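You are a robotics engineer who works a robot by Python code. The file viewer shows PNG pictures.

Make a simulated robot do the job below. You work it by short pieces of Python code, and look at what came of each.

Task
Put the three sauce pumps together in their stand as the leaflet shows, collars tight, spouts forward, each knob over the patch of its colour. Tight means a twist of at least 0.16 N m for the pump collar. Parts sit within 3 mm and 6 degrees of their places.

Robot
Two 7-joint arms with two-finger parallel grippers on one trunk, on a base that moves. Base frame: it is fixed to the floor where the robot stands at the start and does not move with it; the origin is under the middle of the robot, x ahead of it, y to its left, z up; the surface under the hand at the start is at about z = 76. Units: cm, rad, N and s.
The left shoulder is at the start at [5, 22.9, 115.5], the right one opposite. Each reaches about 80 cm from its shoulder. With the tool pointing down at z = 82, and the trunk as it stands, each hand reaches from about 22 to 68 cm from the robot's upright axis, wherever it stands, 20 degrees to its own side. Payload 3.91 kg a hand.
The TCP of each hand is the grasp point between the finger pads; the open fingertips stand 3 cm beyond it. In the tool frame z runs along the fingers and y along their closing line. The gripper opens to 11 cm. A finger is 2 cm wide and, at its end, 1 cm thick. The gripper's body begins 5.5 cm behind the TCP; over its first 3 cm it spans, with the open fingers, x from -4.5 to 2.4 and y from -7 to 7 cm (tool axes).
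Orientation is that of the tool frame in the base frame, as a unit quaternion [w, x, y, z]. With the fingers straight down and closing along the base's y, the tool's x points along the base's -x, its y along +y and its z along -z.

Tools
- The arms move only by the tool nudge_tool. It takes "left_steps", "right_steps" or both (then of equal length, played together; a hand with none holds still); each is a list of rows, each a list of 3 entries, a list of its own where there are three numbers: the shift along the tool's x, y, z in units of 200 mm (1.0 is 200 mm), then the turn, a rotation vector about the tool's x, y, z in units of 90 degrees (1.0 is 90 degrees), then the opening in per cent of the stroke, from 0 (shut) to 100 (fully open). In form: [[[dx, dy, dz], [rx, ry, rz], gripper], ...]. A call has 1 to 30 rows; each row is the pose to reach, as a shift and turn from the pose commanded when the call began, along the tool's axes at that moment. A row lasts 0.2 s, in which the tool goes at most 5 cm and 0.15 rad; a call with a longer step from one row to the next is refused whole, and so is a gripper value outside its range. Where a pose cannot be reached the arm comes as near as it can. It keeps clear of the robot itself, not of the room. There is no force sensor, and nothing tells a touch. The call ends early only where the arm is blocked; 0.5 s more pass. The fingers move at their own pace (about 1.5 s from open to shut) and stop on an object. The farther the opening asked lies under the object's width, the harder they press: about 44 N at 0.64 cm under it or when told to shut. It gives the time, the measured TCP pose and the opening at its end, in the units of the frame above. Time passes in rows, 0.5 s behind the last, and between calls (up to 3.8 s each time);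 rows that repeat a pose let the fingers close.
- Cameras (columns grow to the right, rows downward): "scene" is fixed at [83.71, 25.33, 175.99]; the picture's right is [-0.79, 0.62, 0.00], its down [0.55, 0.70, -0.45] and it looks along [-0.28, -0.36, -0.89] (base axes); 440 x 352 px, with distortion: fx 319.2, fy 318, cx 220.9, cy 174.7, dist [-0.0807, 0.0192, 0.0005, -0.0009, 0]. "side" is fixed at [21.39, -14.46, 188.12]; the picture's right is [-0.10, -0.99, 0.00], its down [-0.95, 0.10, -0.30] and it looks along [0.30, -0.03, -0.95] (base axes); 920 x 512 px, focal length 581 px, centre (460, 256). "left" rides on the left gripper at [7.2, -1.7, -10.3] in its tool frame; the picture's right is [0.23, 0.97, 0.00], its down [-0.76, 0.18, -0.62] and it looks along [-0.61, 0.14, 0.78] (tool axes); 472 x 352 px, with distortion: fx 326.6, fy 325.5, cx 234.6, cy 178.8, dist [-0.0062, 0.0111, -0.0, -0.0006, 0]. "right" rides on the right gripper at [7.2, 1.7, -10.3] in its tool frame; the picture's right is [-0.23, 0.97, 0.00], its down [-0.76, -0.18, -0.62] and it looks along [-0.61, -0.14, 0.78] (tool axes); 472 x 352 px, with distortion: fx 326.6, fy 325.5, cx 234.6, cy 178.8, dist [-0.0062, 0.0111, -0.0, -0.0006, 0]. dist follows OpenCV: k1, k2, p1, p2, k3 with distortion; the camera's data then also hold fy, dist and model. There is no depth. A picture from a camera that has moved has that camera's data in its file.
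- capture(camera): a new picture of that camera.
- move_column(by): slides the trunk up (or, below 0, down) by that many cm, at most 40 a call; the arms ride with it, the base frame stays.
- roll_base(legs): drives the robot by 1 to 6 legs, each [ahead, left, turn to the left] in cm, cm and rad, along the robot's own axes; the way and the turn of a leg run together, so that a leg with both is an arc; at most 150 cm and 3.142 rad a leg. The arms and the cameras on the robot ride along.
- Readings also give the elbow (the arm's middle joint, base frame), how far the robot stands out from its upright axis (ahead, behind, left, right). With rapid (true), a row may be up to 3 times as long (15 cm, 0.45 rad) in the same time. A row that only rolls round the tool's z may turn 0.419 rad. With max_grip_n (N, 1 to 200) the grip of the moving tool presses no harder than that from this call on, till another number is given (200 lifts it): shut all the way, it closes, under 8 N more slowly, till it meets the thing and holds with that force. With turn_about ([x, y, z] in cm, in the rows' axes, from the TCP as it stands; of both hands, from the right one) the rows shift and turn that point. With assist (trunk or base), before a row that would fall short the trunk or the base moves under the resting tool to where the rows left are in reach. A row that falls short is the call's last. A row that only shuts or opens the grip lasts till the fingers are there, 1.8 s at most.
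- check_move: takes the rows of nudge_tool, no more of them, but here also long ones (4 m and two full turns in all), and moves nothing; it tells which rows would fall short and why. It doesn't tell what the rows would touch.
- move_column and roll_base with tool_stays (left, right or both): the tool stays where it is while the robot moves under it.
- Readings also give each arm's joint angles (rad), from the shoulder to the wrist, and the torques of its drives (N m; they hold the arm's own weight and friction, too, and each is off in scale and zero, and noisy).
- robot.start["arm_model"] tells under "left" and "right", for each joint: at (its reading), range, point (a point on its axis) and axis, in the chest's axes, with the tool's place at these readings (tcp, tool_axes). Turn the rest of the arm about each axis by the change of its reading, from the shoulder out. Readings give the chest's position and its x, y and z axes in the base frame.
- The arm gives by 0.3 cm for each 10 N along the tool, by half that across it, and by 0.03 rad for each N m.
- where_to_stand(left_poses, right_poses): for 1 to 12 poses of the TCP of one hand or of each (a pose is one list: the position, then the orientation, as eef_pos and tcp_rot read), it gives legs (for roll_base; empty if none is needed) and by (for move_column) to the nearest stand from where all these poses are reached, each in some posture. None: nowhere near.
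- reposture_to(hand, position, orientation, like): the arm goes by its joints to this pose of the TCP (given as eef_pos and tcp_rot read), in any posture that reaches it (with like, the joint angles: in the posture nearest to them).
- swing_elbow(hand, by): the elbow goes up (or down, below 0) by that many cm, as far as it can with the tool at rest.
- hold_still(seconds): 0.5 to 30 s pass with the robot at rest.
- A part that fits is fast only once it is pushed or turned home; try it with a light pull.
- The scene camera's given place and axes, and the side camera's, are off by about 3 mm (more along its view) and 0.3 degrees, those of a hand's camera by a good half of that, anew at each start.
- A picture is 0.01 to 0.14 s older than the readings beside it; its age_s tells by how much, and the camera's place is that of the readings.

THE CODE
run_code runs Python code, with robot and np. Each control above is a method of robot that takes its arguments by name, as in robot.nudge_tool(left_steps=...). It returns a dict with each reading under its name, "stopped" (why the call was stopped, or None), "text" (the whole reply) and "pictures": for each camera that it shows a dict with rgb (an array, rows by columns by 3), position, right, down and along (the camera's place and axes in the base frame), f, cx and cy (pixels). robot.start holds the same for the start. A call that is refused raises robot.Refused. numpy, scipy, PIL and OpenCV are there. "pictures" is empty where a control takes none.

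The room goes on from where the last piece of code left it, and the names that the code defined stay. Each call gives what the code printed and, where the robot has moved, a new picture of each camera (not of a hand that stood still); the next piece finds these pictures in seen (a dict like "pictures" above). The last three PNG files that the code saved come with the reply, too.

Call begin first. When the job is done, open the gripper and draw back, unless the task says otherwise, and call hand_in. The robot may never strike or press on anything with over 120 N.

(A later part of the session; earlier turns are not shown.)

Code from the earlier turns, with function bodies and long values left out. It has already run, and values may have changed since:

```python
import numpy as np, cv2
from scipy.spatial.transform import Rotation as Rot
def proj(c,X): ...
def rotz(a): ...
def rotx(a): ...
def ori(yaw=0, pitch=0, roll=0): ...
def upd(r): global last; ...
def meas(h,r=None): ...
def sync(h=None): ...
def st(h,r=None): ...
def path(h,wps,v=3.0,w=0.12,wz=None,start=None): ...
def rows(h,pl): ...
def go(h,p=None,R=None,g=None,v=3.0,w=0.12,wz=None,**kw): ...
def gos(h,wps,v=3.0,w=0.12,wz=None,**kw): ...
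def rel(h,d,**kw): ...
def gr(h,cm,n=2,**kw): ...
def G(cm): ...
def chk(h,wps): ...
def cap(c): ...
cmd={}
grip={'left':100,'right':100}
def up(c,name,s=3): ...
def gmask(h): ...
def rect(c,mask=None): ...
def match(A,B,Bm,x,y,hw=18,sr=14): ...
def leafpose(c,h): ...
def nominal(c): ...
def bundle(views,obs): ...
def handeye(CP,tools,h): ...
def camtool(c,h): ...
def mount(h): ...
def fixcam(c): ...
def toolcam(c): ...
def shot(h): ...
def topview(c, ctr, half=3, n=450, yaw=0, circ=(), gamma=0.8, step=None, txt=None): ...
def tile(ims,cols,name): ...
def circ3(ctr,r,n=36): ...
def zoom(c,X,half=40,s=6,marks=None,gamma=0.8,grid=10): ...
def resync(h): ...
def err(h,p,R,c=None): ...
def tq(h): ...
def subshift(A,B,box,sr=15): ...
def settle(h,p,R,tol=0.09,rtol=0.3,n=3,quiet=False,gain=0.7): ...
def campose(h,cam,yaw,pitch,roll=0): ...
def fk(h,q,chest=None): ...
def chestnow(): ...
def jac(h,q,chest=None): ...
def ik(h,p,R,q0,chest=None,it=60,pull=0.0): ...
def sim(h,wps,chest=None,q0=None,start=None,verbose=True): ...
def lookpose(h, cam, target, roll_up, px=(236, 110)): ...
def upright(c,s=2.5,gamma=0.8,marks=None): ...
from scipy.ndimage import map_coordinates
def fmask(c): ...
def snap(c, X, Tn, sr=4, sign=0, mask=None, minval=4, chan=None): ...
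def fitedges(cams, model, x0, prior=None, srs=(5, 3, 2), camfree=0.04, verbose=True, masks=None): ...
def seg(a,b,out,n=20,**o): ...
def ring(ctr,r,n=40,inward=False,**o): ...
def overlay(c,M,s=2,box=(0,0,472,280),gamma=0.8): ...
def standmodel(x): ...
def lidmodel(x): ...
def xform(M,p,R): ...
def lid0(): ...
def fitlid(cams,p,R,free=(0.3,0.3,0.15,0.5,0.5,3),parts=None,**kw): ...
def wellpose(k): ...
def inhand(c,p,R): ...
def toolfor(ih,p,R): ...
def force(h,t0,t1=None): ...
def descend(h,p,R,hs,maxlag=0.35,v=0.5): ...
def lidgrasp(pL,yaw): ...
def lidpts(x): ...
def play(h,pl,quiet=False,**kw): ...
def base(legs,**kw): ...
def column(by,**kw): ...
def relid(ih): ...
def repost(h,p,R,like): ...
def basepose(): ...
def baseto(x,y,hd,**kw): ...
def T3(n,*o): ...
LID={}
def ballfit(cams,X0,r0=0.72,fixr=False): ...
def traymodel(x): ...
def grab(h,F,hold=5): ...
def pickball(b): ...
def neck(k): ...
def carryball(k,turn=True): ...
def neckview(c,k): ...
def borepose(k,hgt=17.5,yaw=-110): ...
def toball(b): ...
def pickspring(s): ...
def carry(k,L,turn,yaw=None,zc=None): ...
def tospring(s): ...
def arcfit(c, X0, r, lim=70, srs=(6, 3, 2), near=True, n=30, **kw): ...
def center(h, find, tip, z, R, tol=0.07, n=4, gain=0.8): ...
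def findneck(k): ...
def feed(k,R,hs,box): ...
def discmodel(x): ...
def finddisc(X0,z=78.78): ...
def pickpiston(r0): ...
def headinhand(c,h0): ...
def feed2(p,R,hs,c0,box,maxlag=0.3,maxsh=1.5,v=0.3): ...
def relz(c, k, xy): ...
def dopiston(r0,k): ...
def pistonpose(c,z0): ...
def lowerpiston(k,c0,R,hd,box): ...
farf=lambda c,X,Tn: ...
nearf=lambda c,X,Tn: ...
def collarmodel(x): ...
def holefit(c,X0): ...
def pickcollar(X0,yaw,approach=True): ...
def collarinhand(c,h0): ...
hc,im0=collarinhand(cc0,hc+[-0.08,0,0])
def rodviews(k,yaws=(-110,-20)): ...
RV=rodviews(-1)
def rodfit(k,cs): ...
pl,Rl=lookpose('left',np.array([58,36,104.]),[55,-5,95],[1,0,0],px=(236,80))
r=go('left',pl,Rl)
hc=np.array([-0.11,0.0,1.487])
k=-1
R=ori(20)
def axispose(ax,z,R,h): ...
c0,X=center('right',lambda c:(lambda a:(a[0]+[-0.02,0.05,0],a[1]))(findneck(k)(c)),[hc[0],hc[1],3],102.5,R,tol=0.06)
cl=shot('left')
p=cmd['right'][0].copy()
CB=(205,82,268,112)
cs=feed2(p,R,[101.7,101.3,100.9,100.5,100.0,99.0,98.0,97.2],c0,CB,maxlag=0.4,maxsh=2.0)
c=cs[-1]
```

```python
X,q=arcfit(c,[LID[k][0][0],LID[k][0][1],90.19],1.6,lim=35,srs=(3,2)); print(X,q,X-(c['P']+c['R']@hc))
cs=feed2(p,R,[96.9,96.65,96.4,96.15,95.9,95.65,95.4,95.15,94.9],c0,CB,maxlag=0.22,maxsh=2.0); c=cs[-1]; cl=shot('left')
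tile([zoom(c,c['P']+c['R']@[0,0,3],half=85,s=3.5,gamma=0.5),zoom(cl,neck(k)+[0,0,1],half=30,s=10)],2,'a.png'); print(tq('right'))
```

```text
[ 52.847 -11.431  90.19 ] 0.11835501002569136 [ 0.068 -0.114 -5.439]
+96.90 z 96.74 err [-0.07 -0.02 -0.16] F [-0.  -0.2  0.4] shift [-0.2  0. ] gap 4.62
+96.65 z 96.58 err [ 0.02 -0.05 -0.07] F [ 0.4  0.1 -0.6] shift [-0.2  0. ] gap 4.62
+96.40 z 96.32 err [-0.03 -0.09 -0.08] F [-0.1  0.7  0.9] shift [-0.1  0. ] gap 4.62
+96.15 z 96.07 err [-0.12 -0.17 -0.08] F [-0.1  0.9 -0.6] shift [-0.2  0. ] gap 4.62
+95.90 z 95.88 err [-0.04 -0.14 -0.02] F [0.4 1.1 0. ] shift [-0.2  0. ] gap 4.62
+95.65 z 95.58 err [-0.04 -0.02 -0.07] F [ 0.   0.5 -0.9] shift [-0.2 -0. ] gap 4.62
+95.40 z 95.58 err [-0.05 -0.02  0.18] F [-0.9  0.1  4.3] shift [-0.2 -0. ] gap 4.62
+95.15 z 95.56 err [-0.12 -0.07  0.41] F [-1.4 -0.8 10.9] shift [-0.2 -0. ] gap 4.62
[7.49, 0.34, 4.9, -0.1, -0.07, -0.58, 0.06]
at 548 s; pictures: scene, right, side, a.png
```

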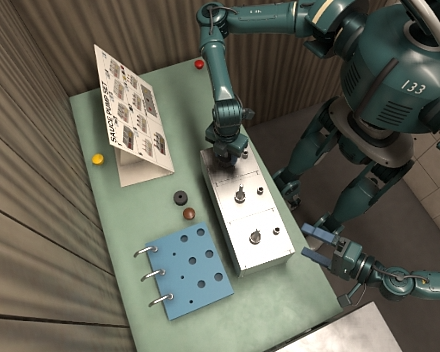

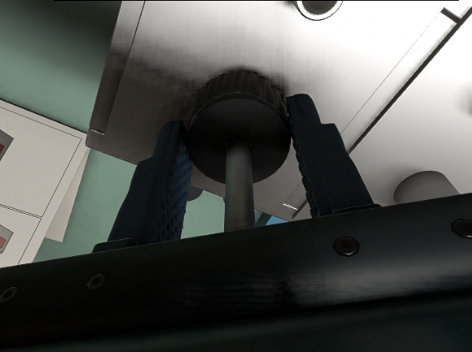

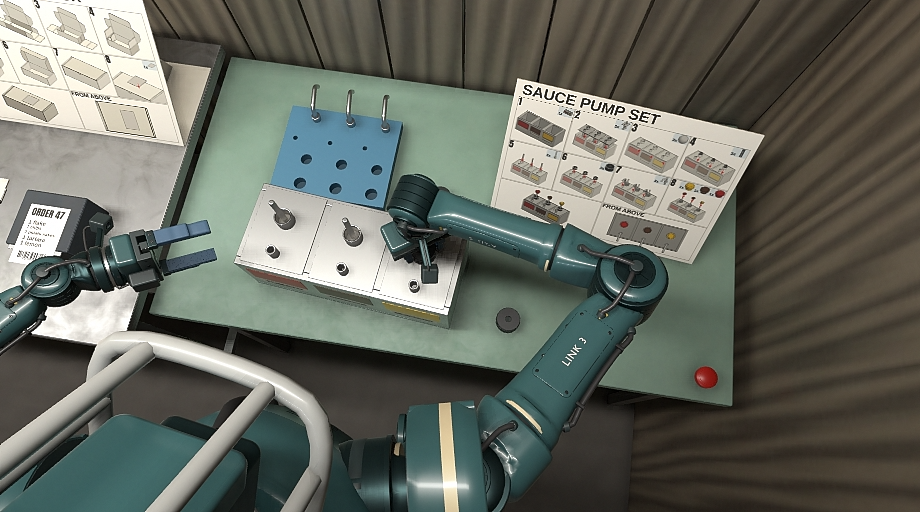

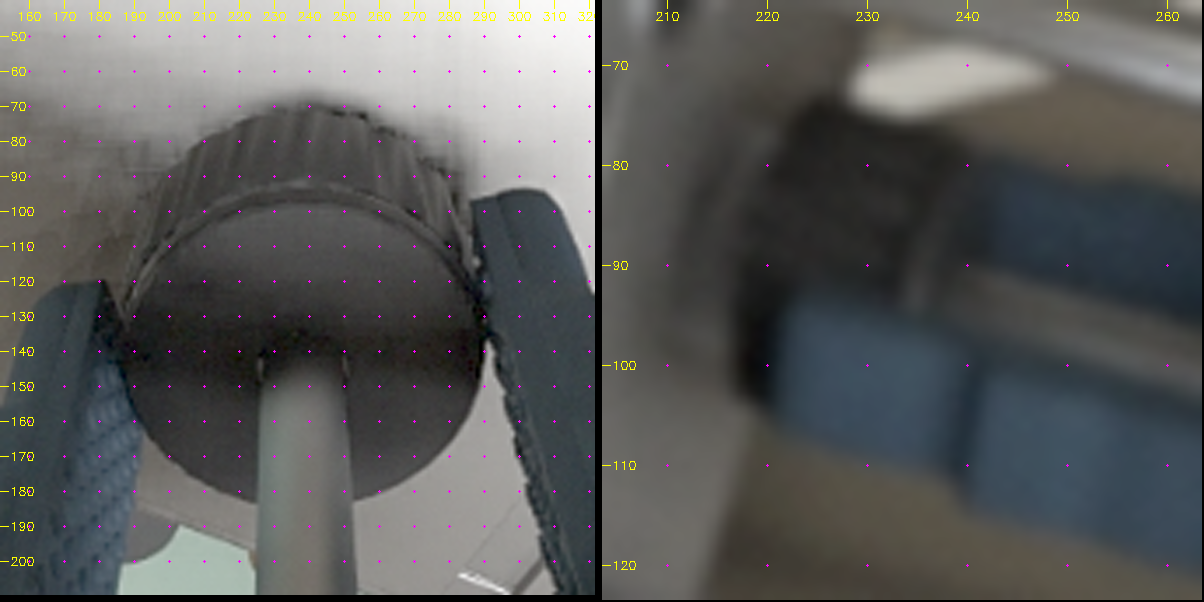

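```python
def yawof(R): return np.degrees(np.arctan2(-R[1,0],-R[0,0]))
def ribs(c,h):
    # brightness round the collar's side, by angle in the tool frame
    a=np.radians(np.arange(-40,40.1,0.25)); g=c['rgb'].mean(2); tc=toolcam(c); out=0
    for dz in np.arange(0.7,2.1,0.2):
        u=proj(tc,np.c_[h[0]+2.3*np.cos(a),h[1]+2.3*np.sin(a),0*a+h[2]+dz]); out=out+map_coordinates(g,[u[:,1],u[:,0]],order=1)
    from scipy.ndimage import gaussian_filter1d as gf
    return (gf(out,2)/gf(out,24)-1)
def ribphase(c,h,N):
    a=np.radians(np.arange(-40,40.1,0.25)); z=(ribs(c,h)*np.hanning(len(a))*np.exp(-1j*N*a)).sum()
    return -np.degrees(np.angle(z))/N,abs(z)
print([(N,round(ribphase(c0,hc,N)[1],1)) for N in range(16,44,2)])
ax=(cmd['right'][0]+cmd['right'][1]@hc)[:2]; YAW=20; LOG=[]
def turn(steps,da,pre=0.22,tmax=0.45,dzstep=0.0):
    global YAW,c
    for i in range(steps):
        z=c['P'][2]-pre-dzstep; n=int(np.ceil(abs(da)/7.5))
        pl=[(axispose(ax,cmd['right'][0][2]+(z-cmd['right'][0][2])*(j+1)/n,ori(YAW-da*(j+1)/n),hc),ori(YAW-da*(j+1)/n),grip['right']) for j in range(n)]
        play('right',pl,quiet=True); YAW-=da; c=shot('right'); e=c['P']-cmd['right'][0]; t7=tq('right')[6]
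        lag=np.degrees(Rot.from_matrix(c['R']@cmd['right'][1].T).as_rotvec())
        LOG.append((YAW,c,t7))
        print(f'yaw {YAW:.0f} z {c["P"][2]:.2f} err',e.round(2),'rot',lag.round(1),'t7',t7,'q7',c['q'][6],'gap',c['gap'],'rib',np.round(ribphase(c,hc,NR),1),'t',tq('right')[:3])
        if abs(t7)>tmax or c['q'][6]>2.65: break
NR=24
turn(4,30)
tile([zoom(l[1],l[1]['P']+l[1]['R']@[0,0,3],half=75,s=3,gamma=0.5) for l in LOG],4,'a.png')
```

```text
[(16, np.float64(1.5)), (18, np.float64(0.8)), (20, np.float64(0.5)), (22, np.float64(1.6)), (24, np.float64(2.2)), (26, np.float64(2.0)), (28, np.float64(1.3)), (30, np.float64(0.5)), (32, np.float64(1.4)), (34, np.float64(3.2)), (36, np.float64(5.1)), (38, np.float64(6.5)), (40, np.float64(6.5)), (42, np.float64(5.2))]
yaw -10 z 95.59 err [-0.07 -0.12  0.25] rot [ 0.2 -0.2  0.1] t7 0.07 q7 -1.876 gap 4.62 rib [1.5 1.6] t [8.42, 0.86, 5.93]
yaw -40 z 95.51 err [-0.12 -0.04  0.14] rot [ 0.1 -0.2  0.1] t7 0.05 q7 -1.354 gap 4.62 rib [1.3 1.3] t [9.08, 1.1, 6.17]
yaw -70 z 95.54 err [-0.01 -0.14  0.25] rot [ 0.  -0.   0.3] t7 0.06 q7 -0.841 gap 4.62 rib [0.6 0.3] t [8.91, 0.93, 6.78]
yaw -100 z 95.52 err [-0.04 -0.07  0.19] rot [-0.  -0.2  0.3] t7 0.11 q7 -0.321 gap 4.62 rib [-5.5  0.6] t [8.37, 1.38, 6.13]
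at 552 s; pictures: scene, right, side, a.png
```

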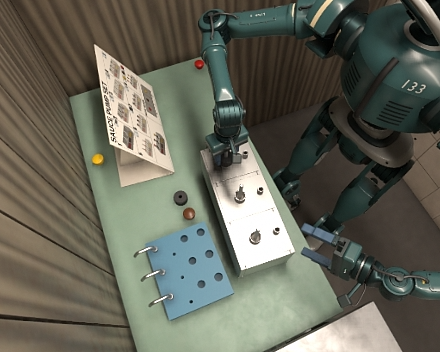

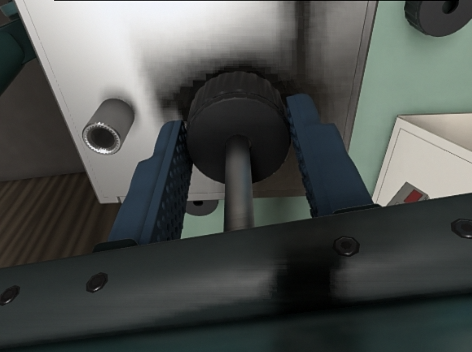

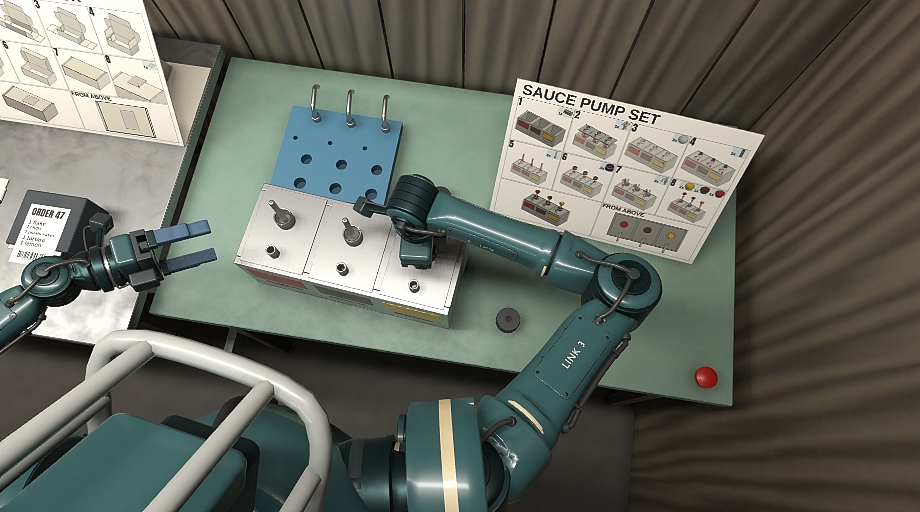

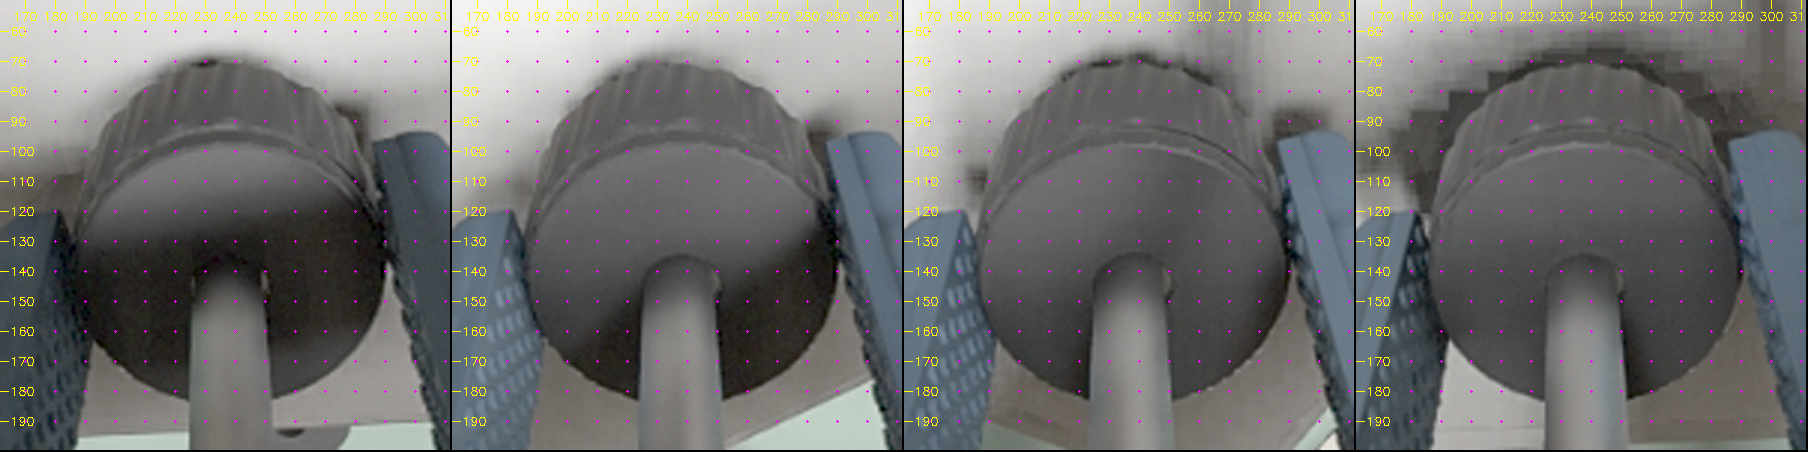

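```python
NR=40
turn(6,28)
tile([zoom(l[1],l[1]['P']+l[1]['R']@[0,0,3],half=75,s=3,gamma=0.5) for l in LOG[4:]],3,'a.png')
```

```text
yaw -128 z 95.52 err [ 0.03 -0.1   0.22] rot [-0.  -0.2  0.1] t7 0.13 q7 0.162 gap 4.62 rib [-1.7  2.9] t [8.49, 1.6, 6.21]
yaw -156 z 95.45 err [-0.06 -0.13  0.15] rot [-0.  -0.3  0.2] t7 0.14 q7 0.635 gap 4.62 rib [-0.6  4.6] t [8.74, 0.95, 5.87]
yaw -184 z 95.50 err [ 0.06 -0.1   0.26] rot [-0.   0.1  0.1] t7 0.04 q7 1.122 gap 4.62 rib [-0.6  7.9] t [8.68, 1.16, 6.2]
yaw -212 z 95.43 err [-0.01 -0.13  0.16] rot [-0.2 -0.1 -0. ] t7 0.13 q7 1.606 gap 4.62 rib [-0.5  8.2] t [8.46, 1.35, 5.58]
yaw -240 z 95.48 err [-0.07 -0.11  0.26] rot [-0.1  0.   0.1] t7 0.09 q7 2.087 gap 4.62 rib [-0.6  7.3] t [8.84, 0.91, 5.21]
yaw -268 z 95.50 err [-0.09 -0.17  0.24] rot [-0.1  0.   0.3] t7 0.09 q7 2.562 gap 4.6 rib [-0.1  7.4] t [8.41, 1.41, 5.27]
at 559 s; pictures: scene, right, side, a.png
```

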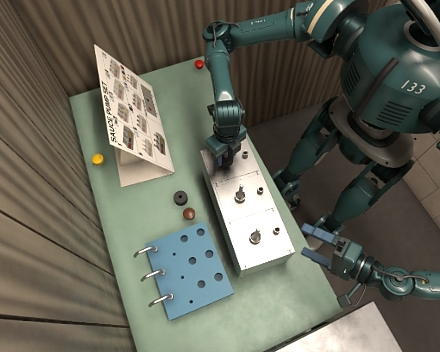

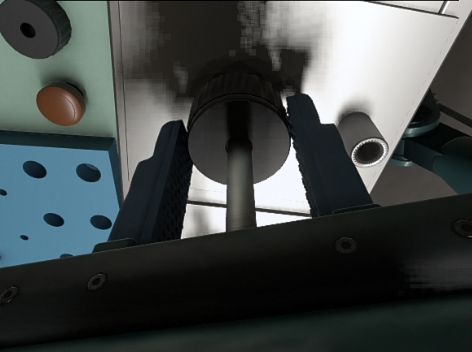

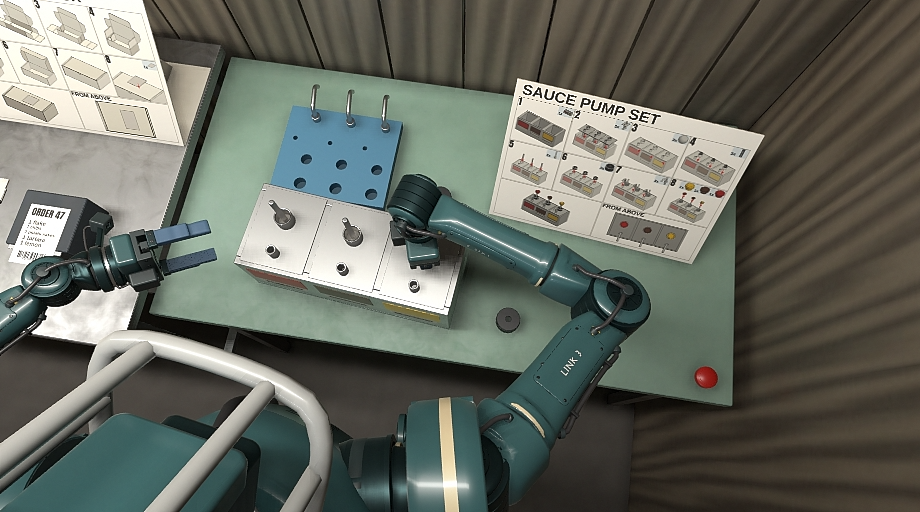

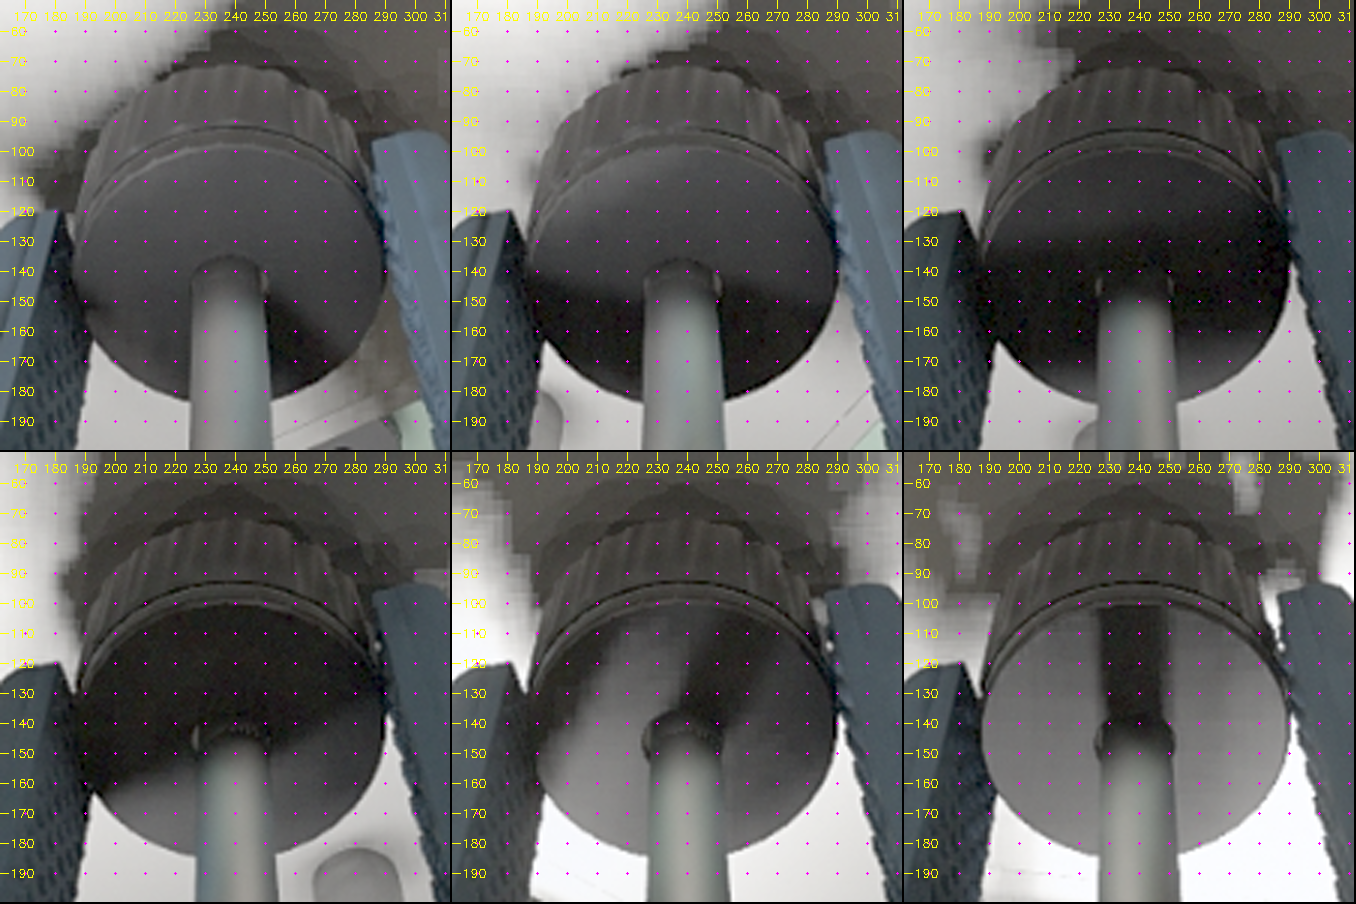

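```python
cA=c; cl0=shot('left'); z0=c['P'][2]; R=ori(YAW)
for dz in (0.05,0.3,0.5):
    go('right',axispose(ax,z0+dz,R,hc),R,v=0.2,quiet=True); c=shot('right'); cl=shot('left')
    print(dz,'z',c['P'][2].round(2),'port shift',subshift(cA,c,(345,120,395,175)).round(1),'table shift',subshift(cA,c,(35,80,90,130)).round(1),'collar',subshift(cA,c,CB).round(1),tq('right'))
tile([zoom(x,neck(k)+[0,0,1],half=35,s=8) for x in (cl0,cl)],2,'a.png')
```

```text
0.05 z 95.52 port shift [-0.2 -0.3] table shift [-0.6  0.6] collar [0.2 0.2] [11.28, 1.11, 7.94, 1.56, 0.11, -0.41, 0.03]
0.3 z 95.58 port shift [-0.7 -1.7] table shift [-1.3 -0.9] collar [0.4 0.1] [12.24, 2.34, 9.88, 1.85, 0.07, -0.25, 0.05]
0.5 z 95.84 port shift [-0.9 -1.9] table shift [ 1.5 -2.3] collar [0.4 0.1] [12.99, 2.43, 10.33, 1.91, 0.17, -0.07, 0.05]
at 561 s; pictures: scene, right, side, a.png
```

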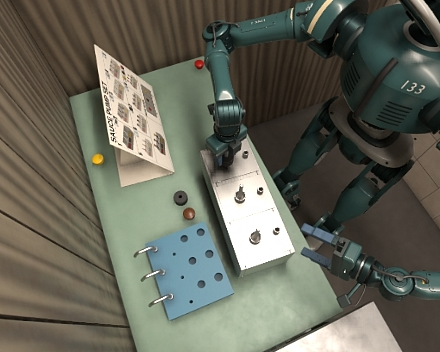

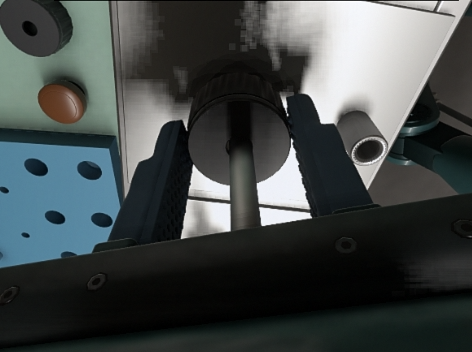

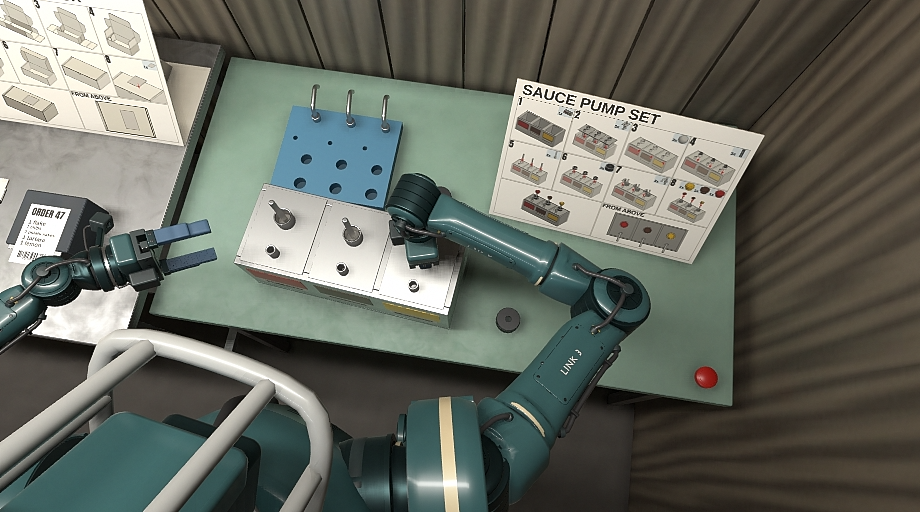

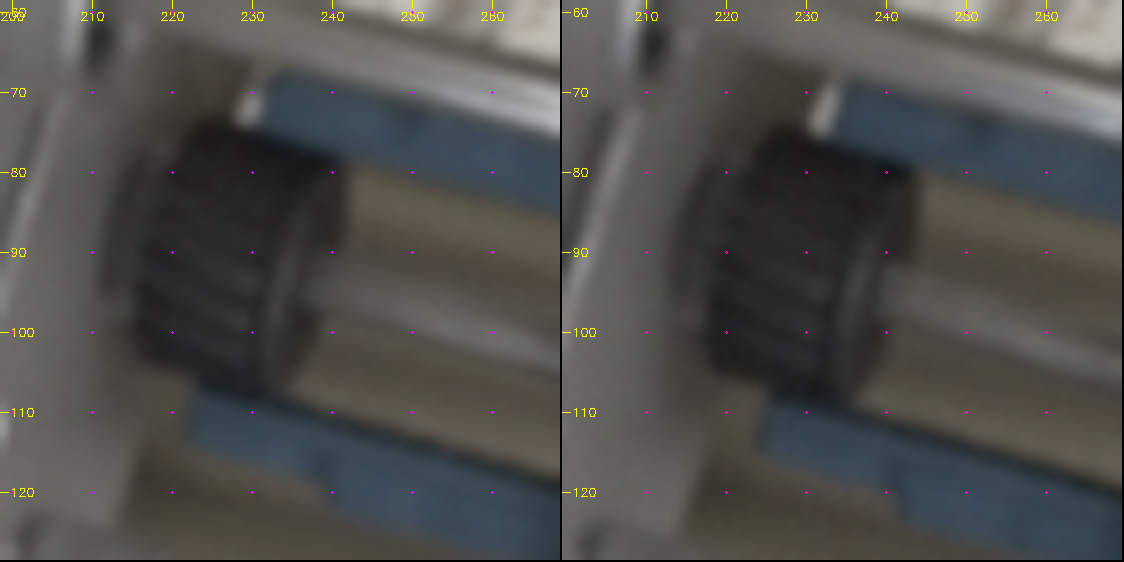

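```python
go('right',axispose(ax,z0-0.15,R,hc),R,v=0.2); c=shot('right'); print('port shift',subshift(cA,c,(345,120,395,175)).round(1))
go('right',axispose(ax,z0,R,hc),R,v=0.2,quiet=True)
def collarfit(c,X0):
    cc_=dict(c); cc_['rgb']=(255*(c['rgb']/255.)**0.6).astype(np.uint8)
    d=c['position']-X0; d[2]=0; d/=np.linalg.norm(d)
    def side(cam,X,Tn):
        v=(Tn-X)/0.05; s=v@d; return (s<0.15)&(s>-0.93)
    M=lambda x:[ring([x[0],x[1],X0[2]],2.2,n=90,only=side,minval=3),ring([x[0],x[1],X0[2]-2.52],2.3,n=90,only=lambda cam,X,Tn:((Tn-X)/0.05)@d>0.45,minval=3)]
    x,cs=fitedges([cc_],M,X0[:2],camfree=0.0005,verbose=False,srs=(5,3,2))
    return np.r_[x,X0[2]],overlay(cc_,M(x),s=3,box=(150,55,325,205),gamma=1)
def windback(k,ztop,yaw=35):
    global YAW,hc,c,ax
    gr('right',5.8,n=3,quiet=True)
    hc=np.array([0,0,1.5]); p=np.array([ax[0],ax[1],ztop+1.5])
    n=int(np.ceil(abs(yaw-YAW)/15)); go('right',p,ori(YAW),quiet=True)
    play('right',[(p,ori(YAW+(yaw-YAW)*(j+1)/n),grip['right']) for j in range(n)],quiet=True); YAW=yaw
    R=ori(YAW); c=settle('right',p,R,n=1,tol=0.15,quiet=True)
    for i in range(4):
        X,im=collarfit(c,np.array([ax[0],ax[1],ztop])); e=X-(c['P']+c['R']@hc); print('  collar at',X.round(2),'off',e.round(2))
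        if np.hypot(e[0],e[1])<0.08 or i==3: break
        assert np.abs(e).max()<0.6
        e[2]*=0.6; go('right',cmd['right'][0]+0.8*e,None,quiet=True); c=shot('right')
    ax=cmd['right'][0][:2].copy()
    return im
im=windback(k,z0-1.49); st('right'); tile([im],1,'a.png')
```

```text
right t 562.0 p [ 52.76 -11.52  95.46] err [-0.03 -0.02  0.11] rerr [0.1 0.4 0.3] gap 4.6 q [1.007, 0.813, -1.168, 1.953, -1.927, 1.688, 2.56] 
port shift [-0.2 -0.7]
  collar at [ 52.82 -11.37  94.01] off [-0.    0.02  0.09]
right t 569.1 p [ 52.9  -11.49  95.43] err [ 0.11 -0.1  -0.08] rerr [0.2 0.2 0.2] gap 5.8 q [1.306, 0.859, -1.538, 1.955, -1.789, 1.482, -2.663]
at 569 s; pictures: scene, right, side, a.png
```

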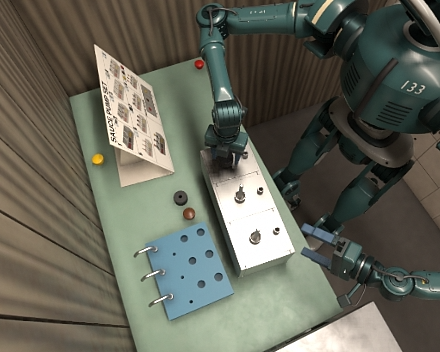

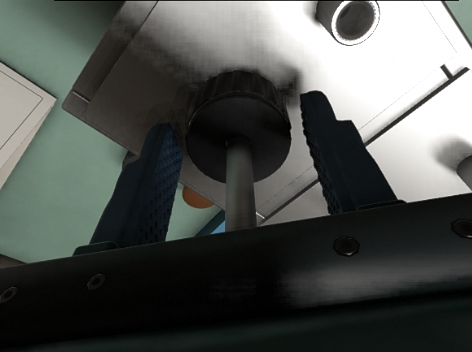

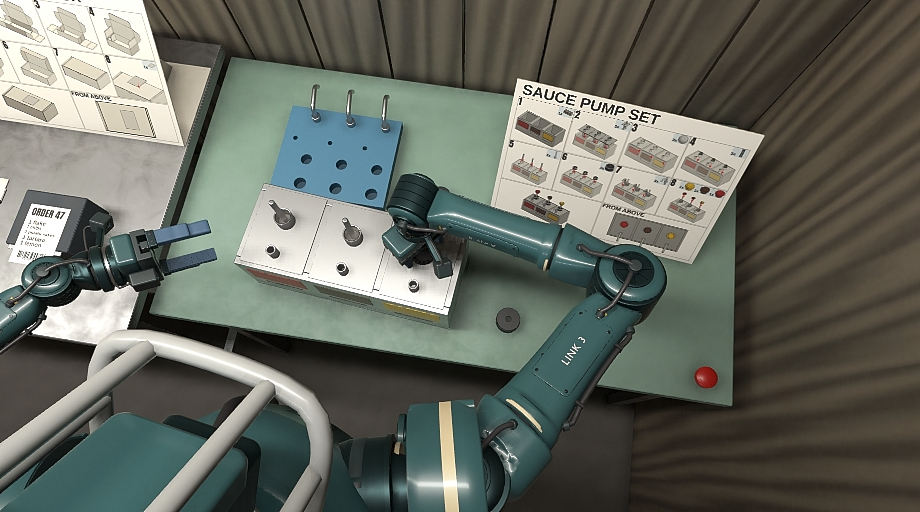

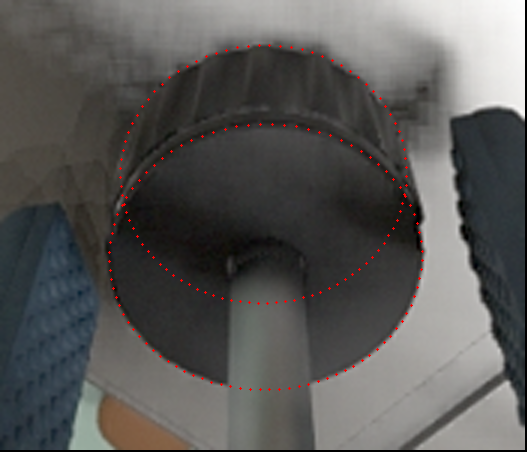

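```python
grab('right',8); c=shot('right'); LOG=[]; print(c['P'],tq('right'),np.round(ribphase(c,hc,NR),1))
turn(11,28,pre=0.1,tmax=0.25)
tile([zoom(l[1],l[1]['P']+l[1]['R']@[0,0,3],half=60,s=2.5,gamma=0.5,grid=0) for l in LOG],6,'a.png')
```

```text
gap 4.49
[ 52.764 -11.463  95.474] [10.82, 1.2, 8.26, 0.51, 0.12, -0.05, 0.08] [-3.7  1.9]
yaw 7 z 95.35 err [-0.12 -0.08 -0.03] rot [ 0.  -0.2  0.1] t7 0.08 q7 -2.173 gap 4.45 rib [3.9 2.1] t [11.01, 1.78, 8.39]
yaw -21 z 95.33 err [-0.04 -0.08  0.09] rot [ 0.1 -0.1  0. ] t7 0.08 q7 -1.689 gap 4.47 rib [3.4 1.4] t [9.79, 1.66, 7.45]
yaw -49 z 95.40 err [-0.08 -0.13  0.16] rot [ 0.3 -0.  -0. ] t7 0.15 q7 -1.208 gap 4.44 rib [2.7 1.3] t [9.47, 1.7, 7.09]
yaw -77 z 95.31 err [-0.04 -0.    0.02] rot [ 0.1  0.2 -0.2] t7 0.15 q7 -0.716 gap 4.44 rib [2.3 1.1] t [9.2, 1.39, 6.29]
yaw -105 z 95.26 err [0.05 0.01 0.05] rot [ 0.3  0.2 -0.3] t7 0.07 q7 -0.234 gap 4.44 rib [2.1 1.2] t [8.97, 1.71, 6.55]
yaw -133 z 95.21 err [0.04 0.02 0.05] rot [ 0.1 -0.1 -0. ] t7 0.11 q7 0.248 gap 4.44 rib [2.5 1.4] t [9.13, 2.1, 6.71]
yaw -161 z 95.27 err [ 0.08 -0.02  0.16] rot [-0.  -0.3  0. ] t7 0.03 q7 0.73 gap 4.44 rib [2.2 1.6] t [7.82, 2.06, 5.51]
yaw -189 z 95.27 err [ 0.01 -0.04  0.09] rot [-0.1 -0.3 -0.3] t7 0.15 q7 1.223 gap 4.43 rib [2.2 3.1] t [9.17, 1.45, 6.13]
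yaw -217 z 95.20 err [-0.01 -0.1   0.03] rot [ 0.2 -0.1 -0.1] t7 0.15 q7 1.696 gap 4.46 rib [1.9 2. ] t [8.58, 1.39, 5.71]
yaw -245 z 95.23 err [-0.01 -0.06  0.13] rot [ 0.   0.1 -0.2] t7 0.09 q7 2.175 gap 4.46 rib [2.1 1.6] t [10.42, 1.1, 7.06]
yaw -273 z 95.24 err [-0.08 -0.05  0.11] rot [0.1 0.1 0. ] t7 0.13 q7 2.649 gap 4.46 rib [2.1 1.9] t [9.44, 0.98, 6.57]
at 584 s; pictures: scene, right, side, a.png
```

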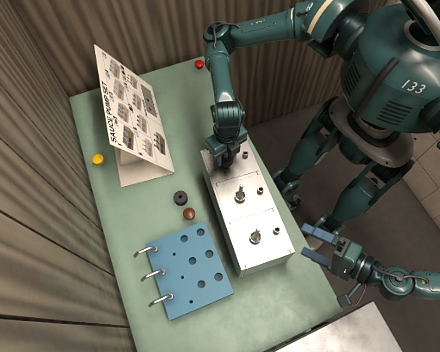

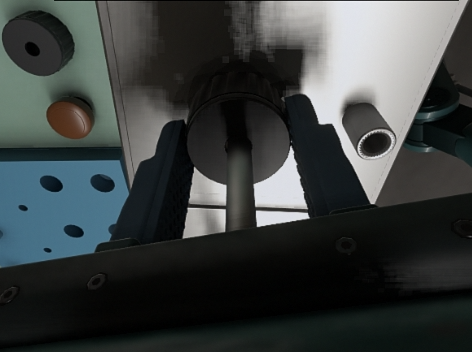

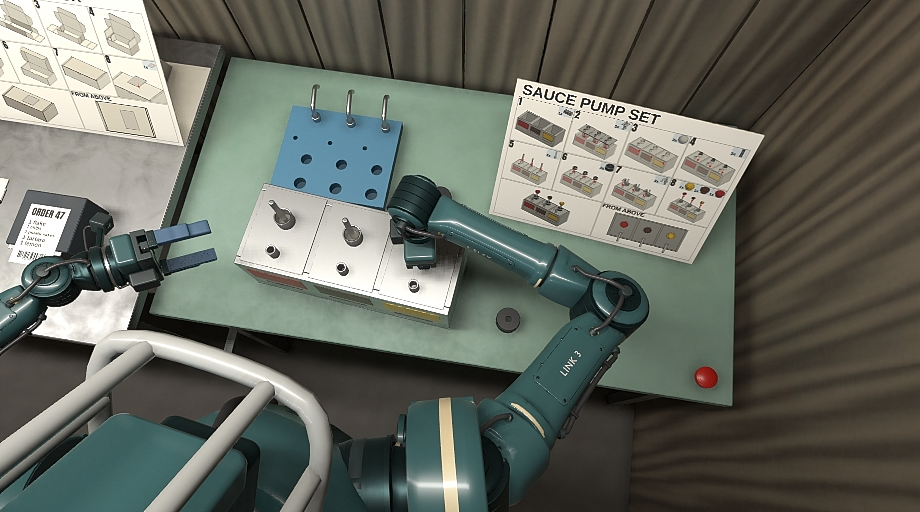

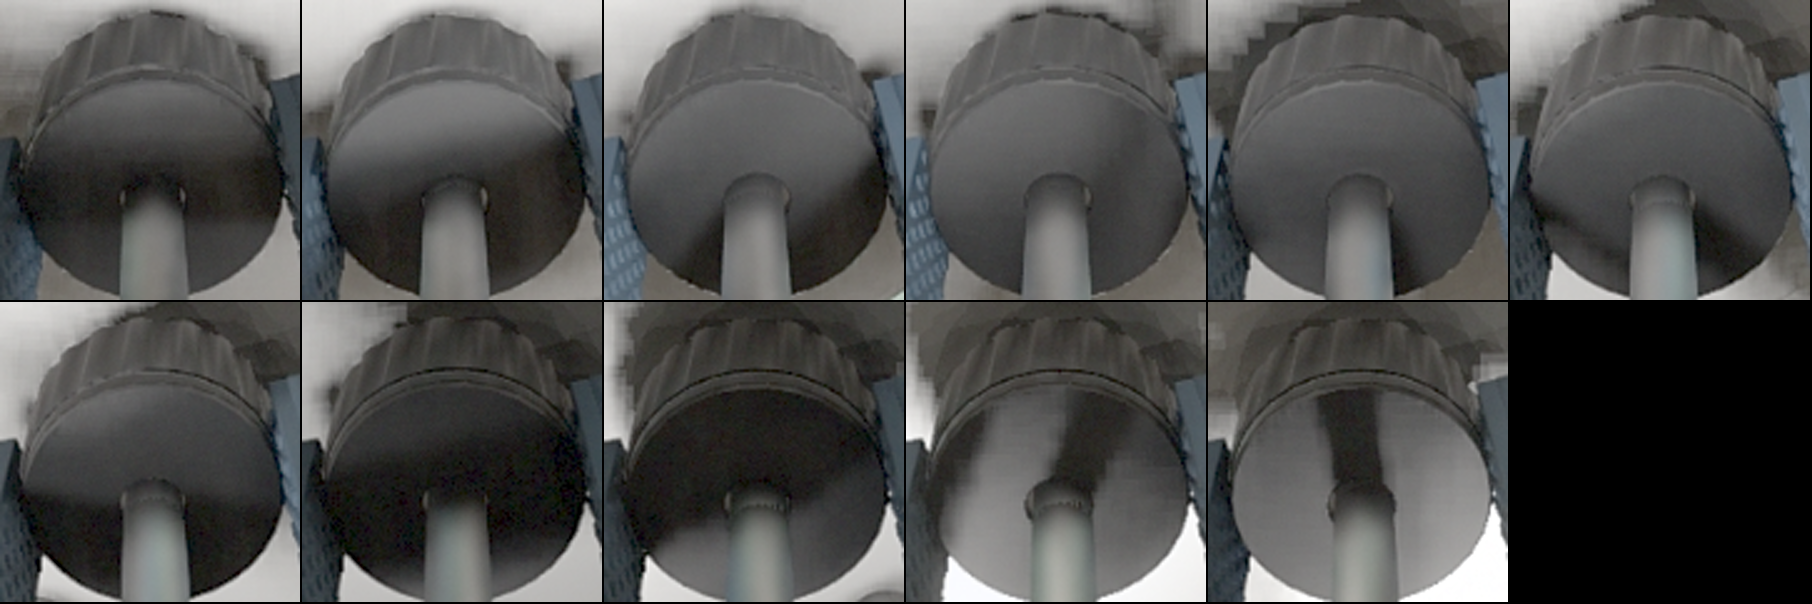

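```python
def collar3(cams,X0):
    cs=[]
    for c in cams:
        cc_=dict(c); cc_['rgb']=(255*(c['rgb']/255.)**0.6).astype(np.uint8); cs.append(cc_)
    def sdir(cam,X,Tn):
        d=cam['position']-X0; d[2]=0; d/=np.linalg.norm(d); return ((Tn-X)/0.05)@d
    M=lambda x:[ring(x[:3],2.2,n=90,only=lambda *a:(sdir(*a)<0.15)&(sdir(*a)>-0.93),minval=3),ring([x[0],x[1],x[2]-2.52],2.3,n=90,only=lambda *a:sdir(*a)>0.45,minval=3)]
    x,cs=fitedges(cs,M,X0,verbose=False,srs=(5,3,2)); return x
def windback(k,ztop,yaw=35):
    global YAW,hc,c,ax,ZT
    gr('right',5.8,n=3,quiet=True)
    hc=np.array([0,0,1.5]); p=np.array([ax[0],ax[1],ztop+1.5]); go('right',p,ori(YAW),quiet=True); cams=[]
    for y in [a for a in (-205,-85) if a>YAW]+[yaw]:
        n=int(np.ceil(abs(y-YAW)/15))
        play('right',[(p,ori(YAW+(y-YAW)*(j+1)/n),grip['right']) for j in range(n)],quiet=True); YAW=y; cams.append(shot('right'))
    X=np.array([ax[0],ax[1],ztop]); X=collar3(cams,collarfit(cams[-1],X)[0]) if len(cams)==3 else X; ZT=X[2]; print('COLLAR',X.round(2))
    R=ori(YAW); c=cams[-1]
    for i in range(4):
        X,im=collarfit(c,X); e=X-(c['P']+c['R']@hc)
        if (np.hypot(e[0],e[1])<0.08 and abs(e[2])<0.15) or i==3: break
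        assert np.abs(e).max()<0.6
        e[2]*=0.7; go('right',cmd['right'][0]+0.8*e,None,quiet=True); c=shot('right')
    print('  off',e.round(2)); ax=cmd['right'][0][:2].copy()
    return im
def stroke(F=8,tmax=0.24,da=28,pitch=0.2):
    global YAW,c,LOG
    grab('right',F); c=shot('right'); LOG=[]; z=cmd['right'][0][2]-0.03; hit=False
    while c['q'][6]+np.radians(da)<2.85:
        n=int(np.ceil(da/7.5)); z-=pitch*da/360
        play('right',[(axispose(ax,z,ori(YAW-da*(j+1)/n),hc),ori(YAW-da*(j+1)/n),grip['right']) for j in range(n)],quiet=True); YAW-=da
        c=shot('right'); t7=tq('right')[6]; LOG.append((YAW,c,t7))
        if t7>tmax: hit=True; break
    print('  t7',[l[2] for l in LOG]); print('  z',[round(float(l[1]['P'][2]),2) for l in LOG],'cmd',round(z,2)); print('  rib',[round(float(ribphase(l[1],hc,NR)[0]),1) for l in LOG])
    return hit
def sheet(name): tile([zoom(l[1],l[1]['P']+l[1]['R']@[0,0,3],half=60,s=2.5,gamma=0.5,grid=0) for l in LOG],6,name)
ZT=93.8
for i in range(2):
    windback(k,ZT); hit=stroke(); ZT-=0.16
    if hit: break
sheet('a.png')
```

```text
COLLAR [ 52.73 -11.42  93.77]
  off [ 0.01 -0.    0.06]
gap 4.63
  t7 [0.09, 0.09, 0.18, 0.07, 0.16, 0.04, 0.08, 0.11, 0.16, 0.08, 0.1]
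  z [95.22, 95.16, 95.16, 95.17, 95.15, 95.11, 95.0, 95.03, 95.01, 95.01, 94.93] cmd 95.1
  rib [-1.6, -1.5, -1.4, -1.4, -1.3, -1.2, -1.7, -1.0, -1.1, -1.4, -0.9]
COLLAR [ 52.72 -11.51  93.63]
  off [ 0.05 -0.02  0.  ]
gap 4.47
  t7 [0.1, 0.12, 0.09, 0.05, 0.09, 0.22, 0.3]
  z [95.05, 94.97, 94.97, 95.0, 94.95, 94.91, 94.87] cmd 95.04
  rib [-2.3, -2.4, -1.6, -2.2, -2.9, -3.9, 2.9]
at 625 s; pictures: scene, right, side, a.png
```

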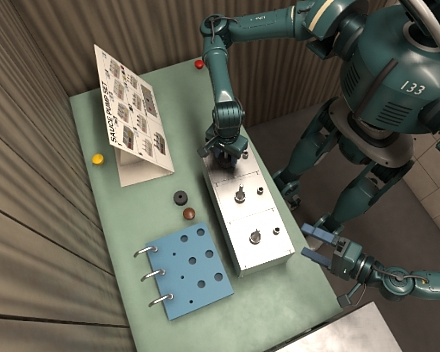

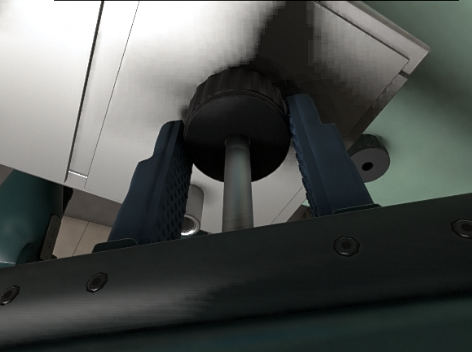

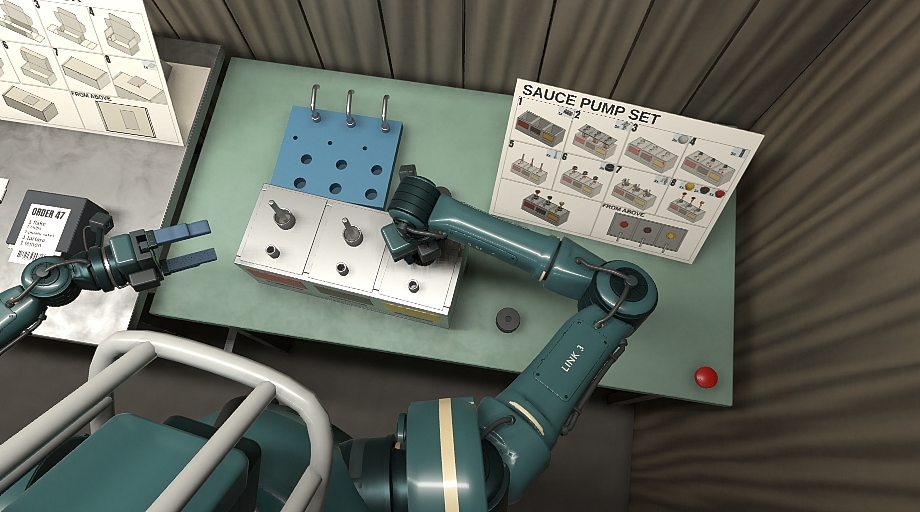

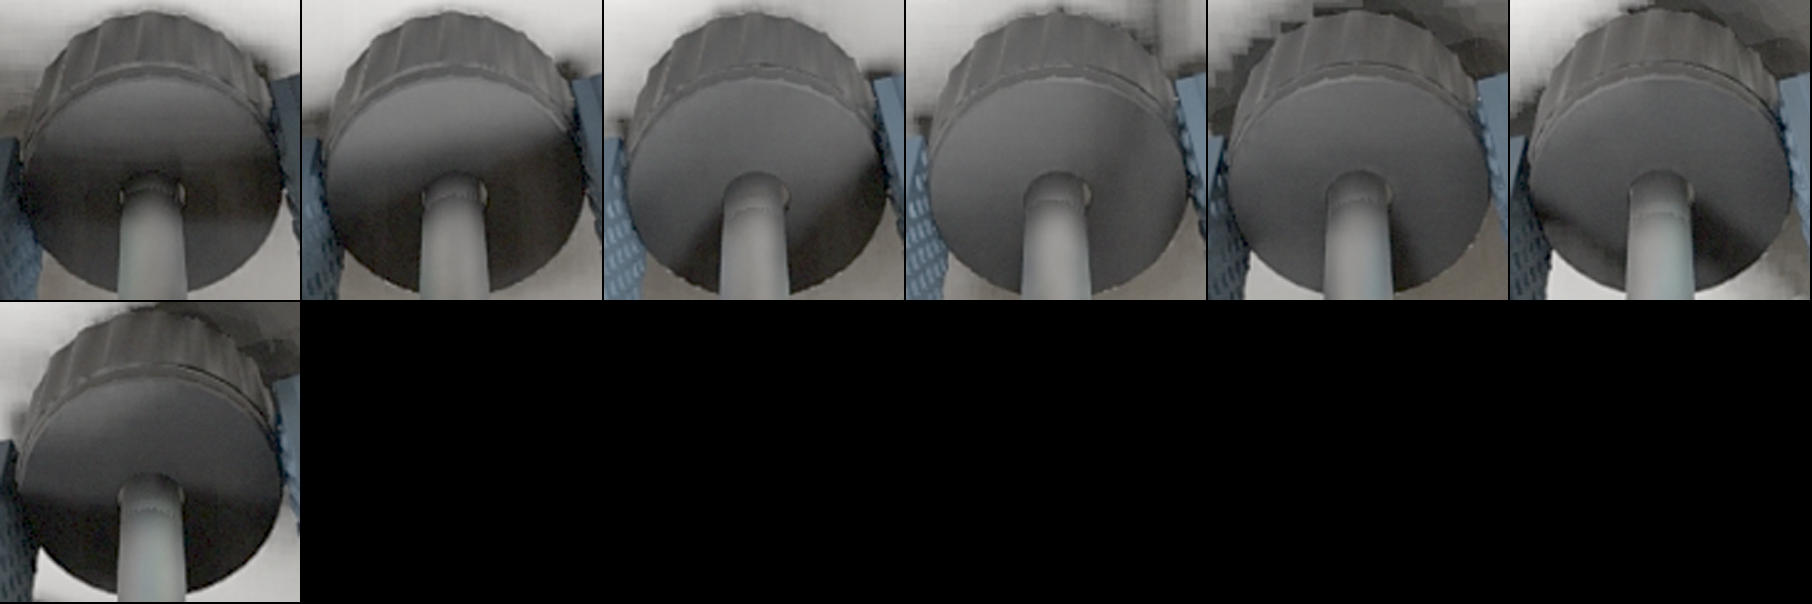

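```python
def ribshift(a,b,h):
    ra,rb=ribs(a,h),ribs(b,h); n=len(ra); sc=[]
    for s in range(-28,29):
        x=ra[30:n-30]; y=rb[30+s:n-30+s]; sc.append(np.corrcoef(x,y)[0,1])
    i=int(np.argmax(sc)); return round((i-28)*0.25,2),round(max(sc),2)
def tighten(F=13,target=0.40,da=4,nmax=14):
    global YAW,c,LOG
    gr('right',0,n=4,max_grip_n=F,quiet=True); c=shot('right'); print('start t7',tq('right')[6],'gap',c['gap']); LOG=[]; z=cmd['right'][0][2]; ts=[]
    for i in range(nmax):
        cp=c; go('right',axispose(ax,z,ori(YAW-da),hc),ori(YAW-da),w=0.035,quiet=True); YAW-=da; c=shot('right'); t7=tq('right')[6]; LOG.append((YAW,c,t7)); ts.append(t7)
        print(f'yaw {YAW} t7 {t7} z {c["P"][2]:.2f} yawlag',round(float(np.degrees(Rot.from_matrix(c['R']@cmd['right'][1].T).as_rotvec())[2]),2),'slip',ribshift(cp,c,hc),'gap',c['gap'],'q7',c['q'][6])
        if (len(ts)>1 and np.mean(ts[-2:])>target) or t7>target+0.08 or c['q'][6]>2.85: break
print([ribshift(LOG[i][1],LOG[i+1][1],hc) for i in range(len(LOG)-1)])
tighten(); sheet('a.png')
```

```text
[(0.0, np.float64(0.96)), (0.5, np.float64(0.98)), (-0.5, np.float64(0.95)), (-1.0, np.float64(0.98)), (-1.25, np.float64(0.98)), (6.75, np.float64(0.89))]
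start t7 0.36 gap 4.62
yaw -165 t7 0.42 z 94.89 yawlag 1.0 slip (-3.0, np.float64(0.98)) gap 4.66 q7 0.777
yaw -169 t7 0.41 z 94.85 yawlag 0.76 slip (-4.25, np.float64(0.99)) gap 4.66 q7 0.855
at 627 s; pictures: scene, right, side, a.png
```

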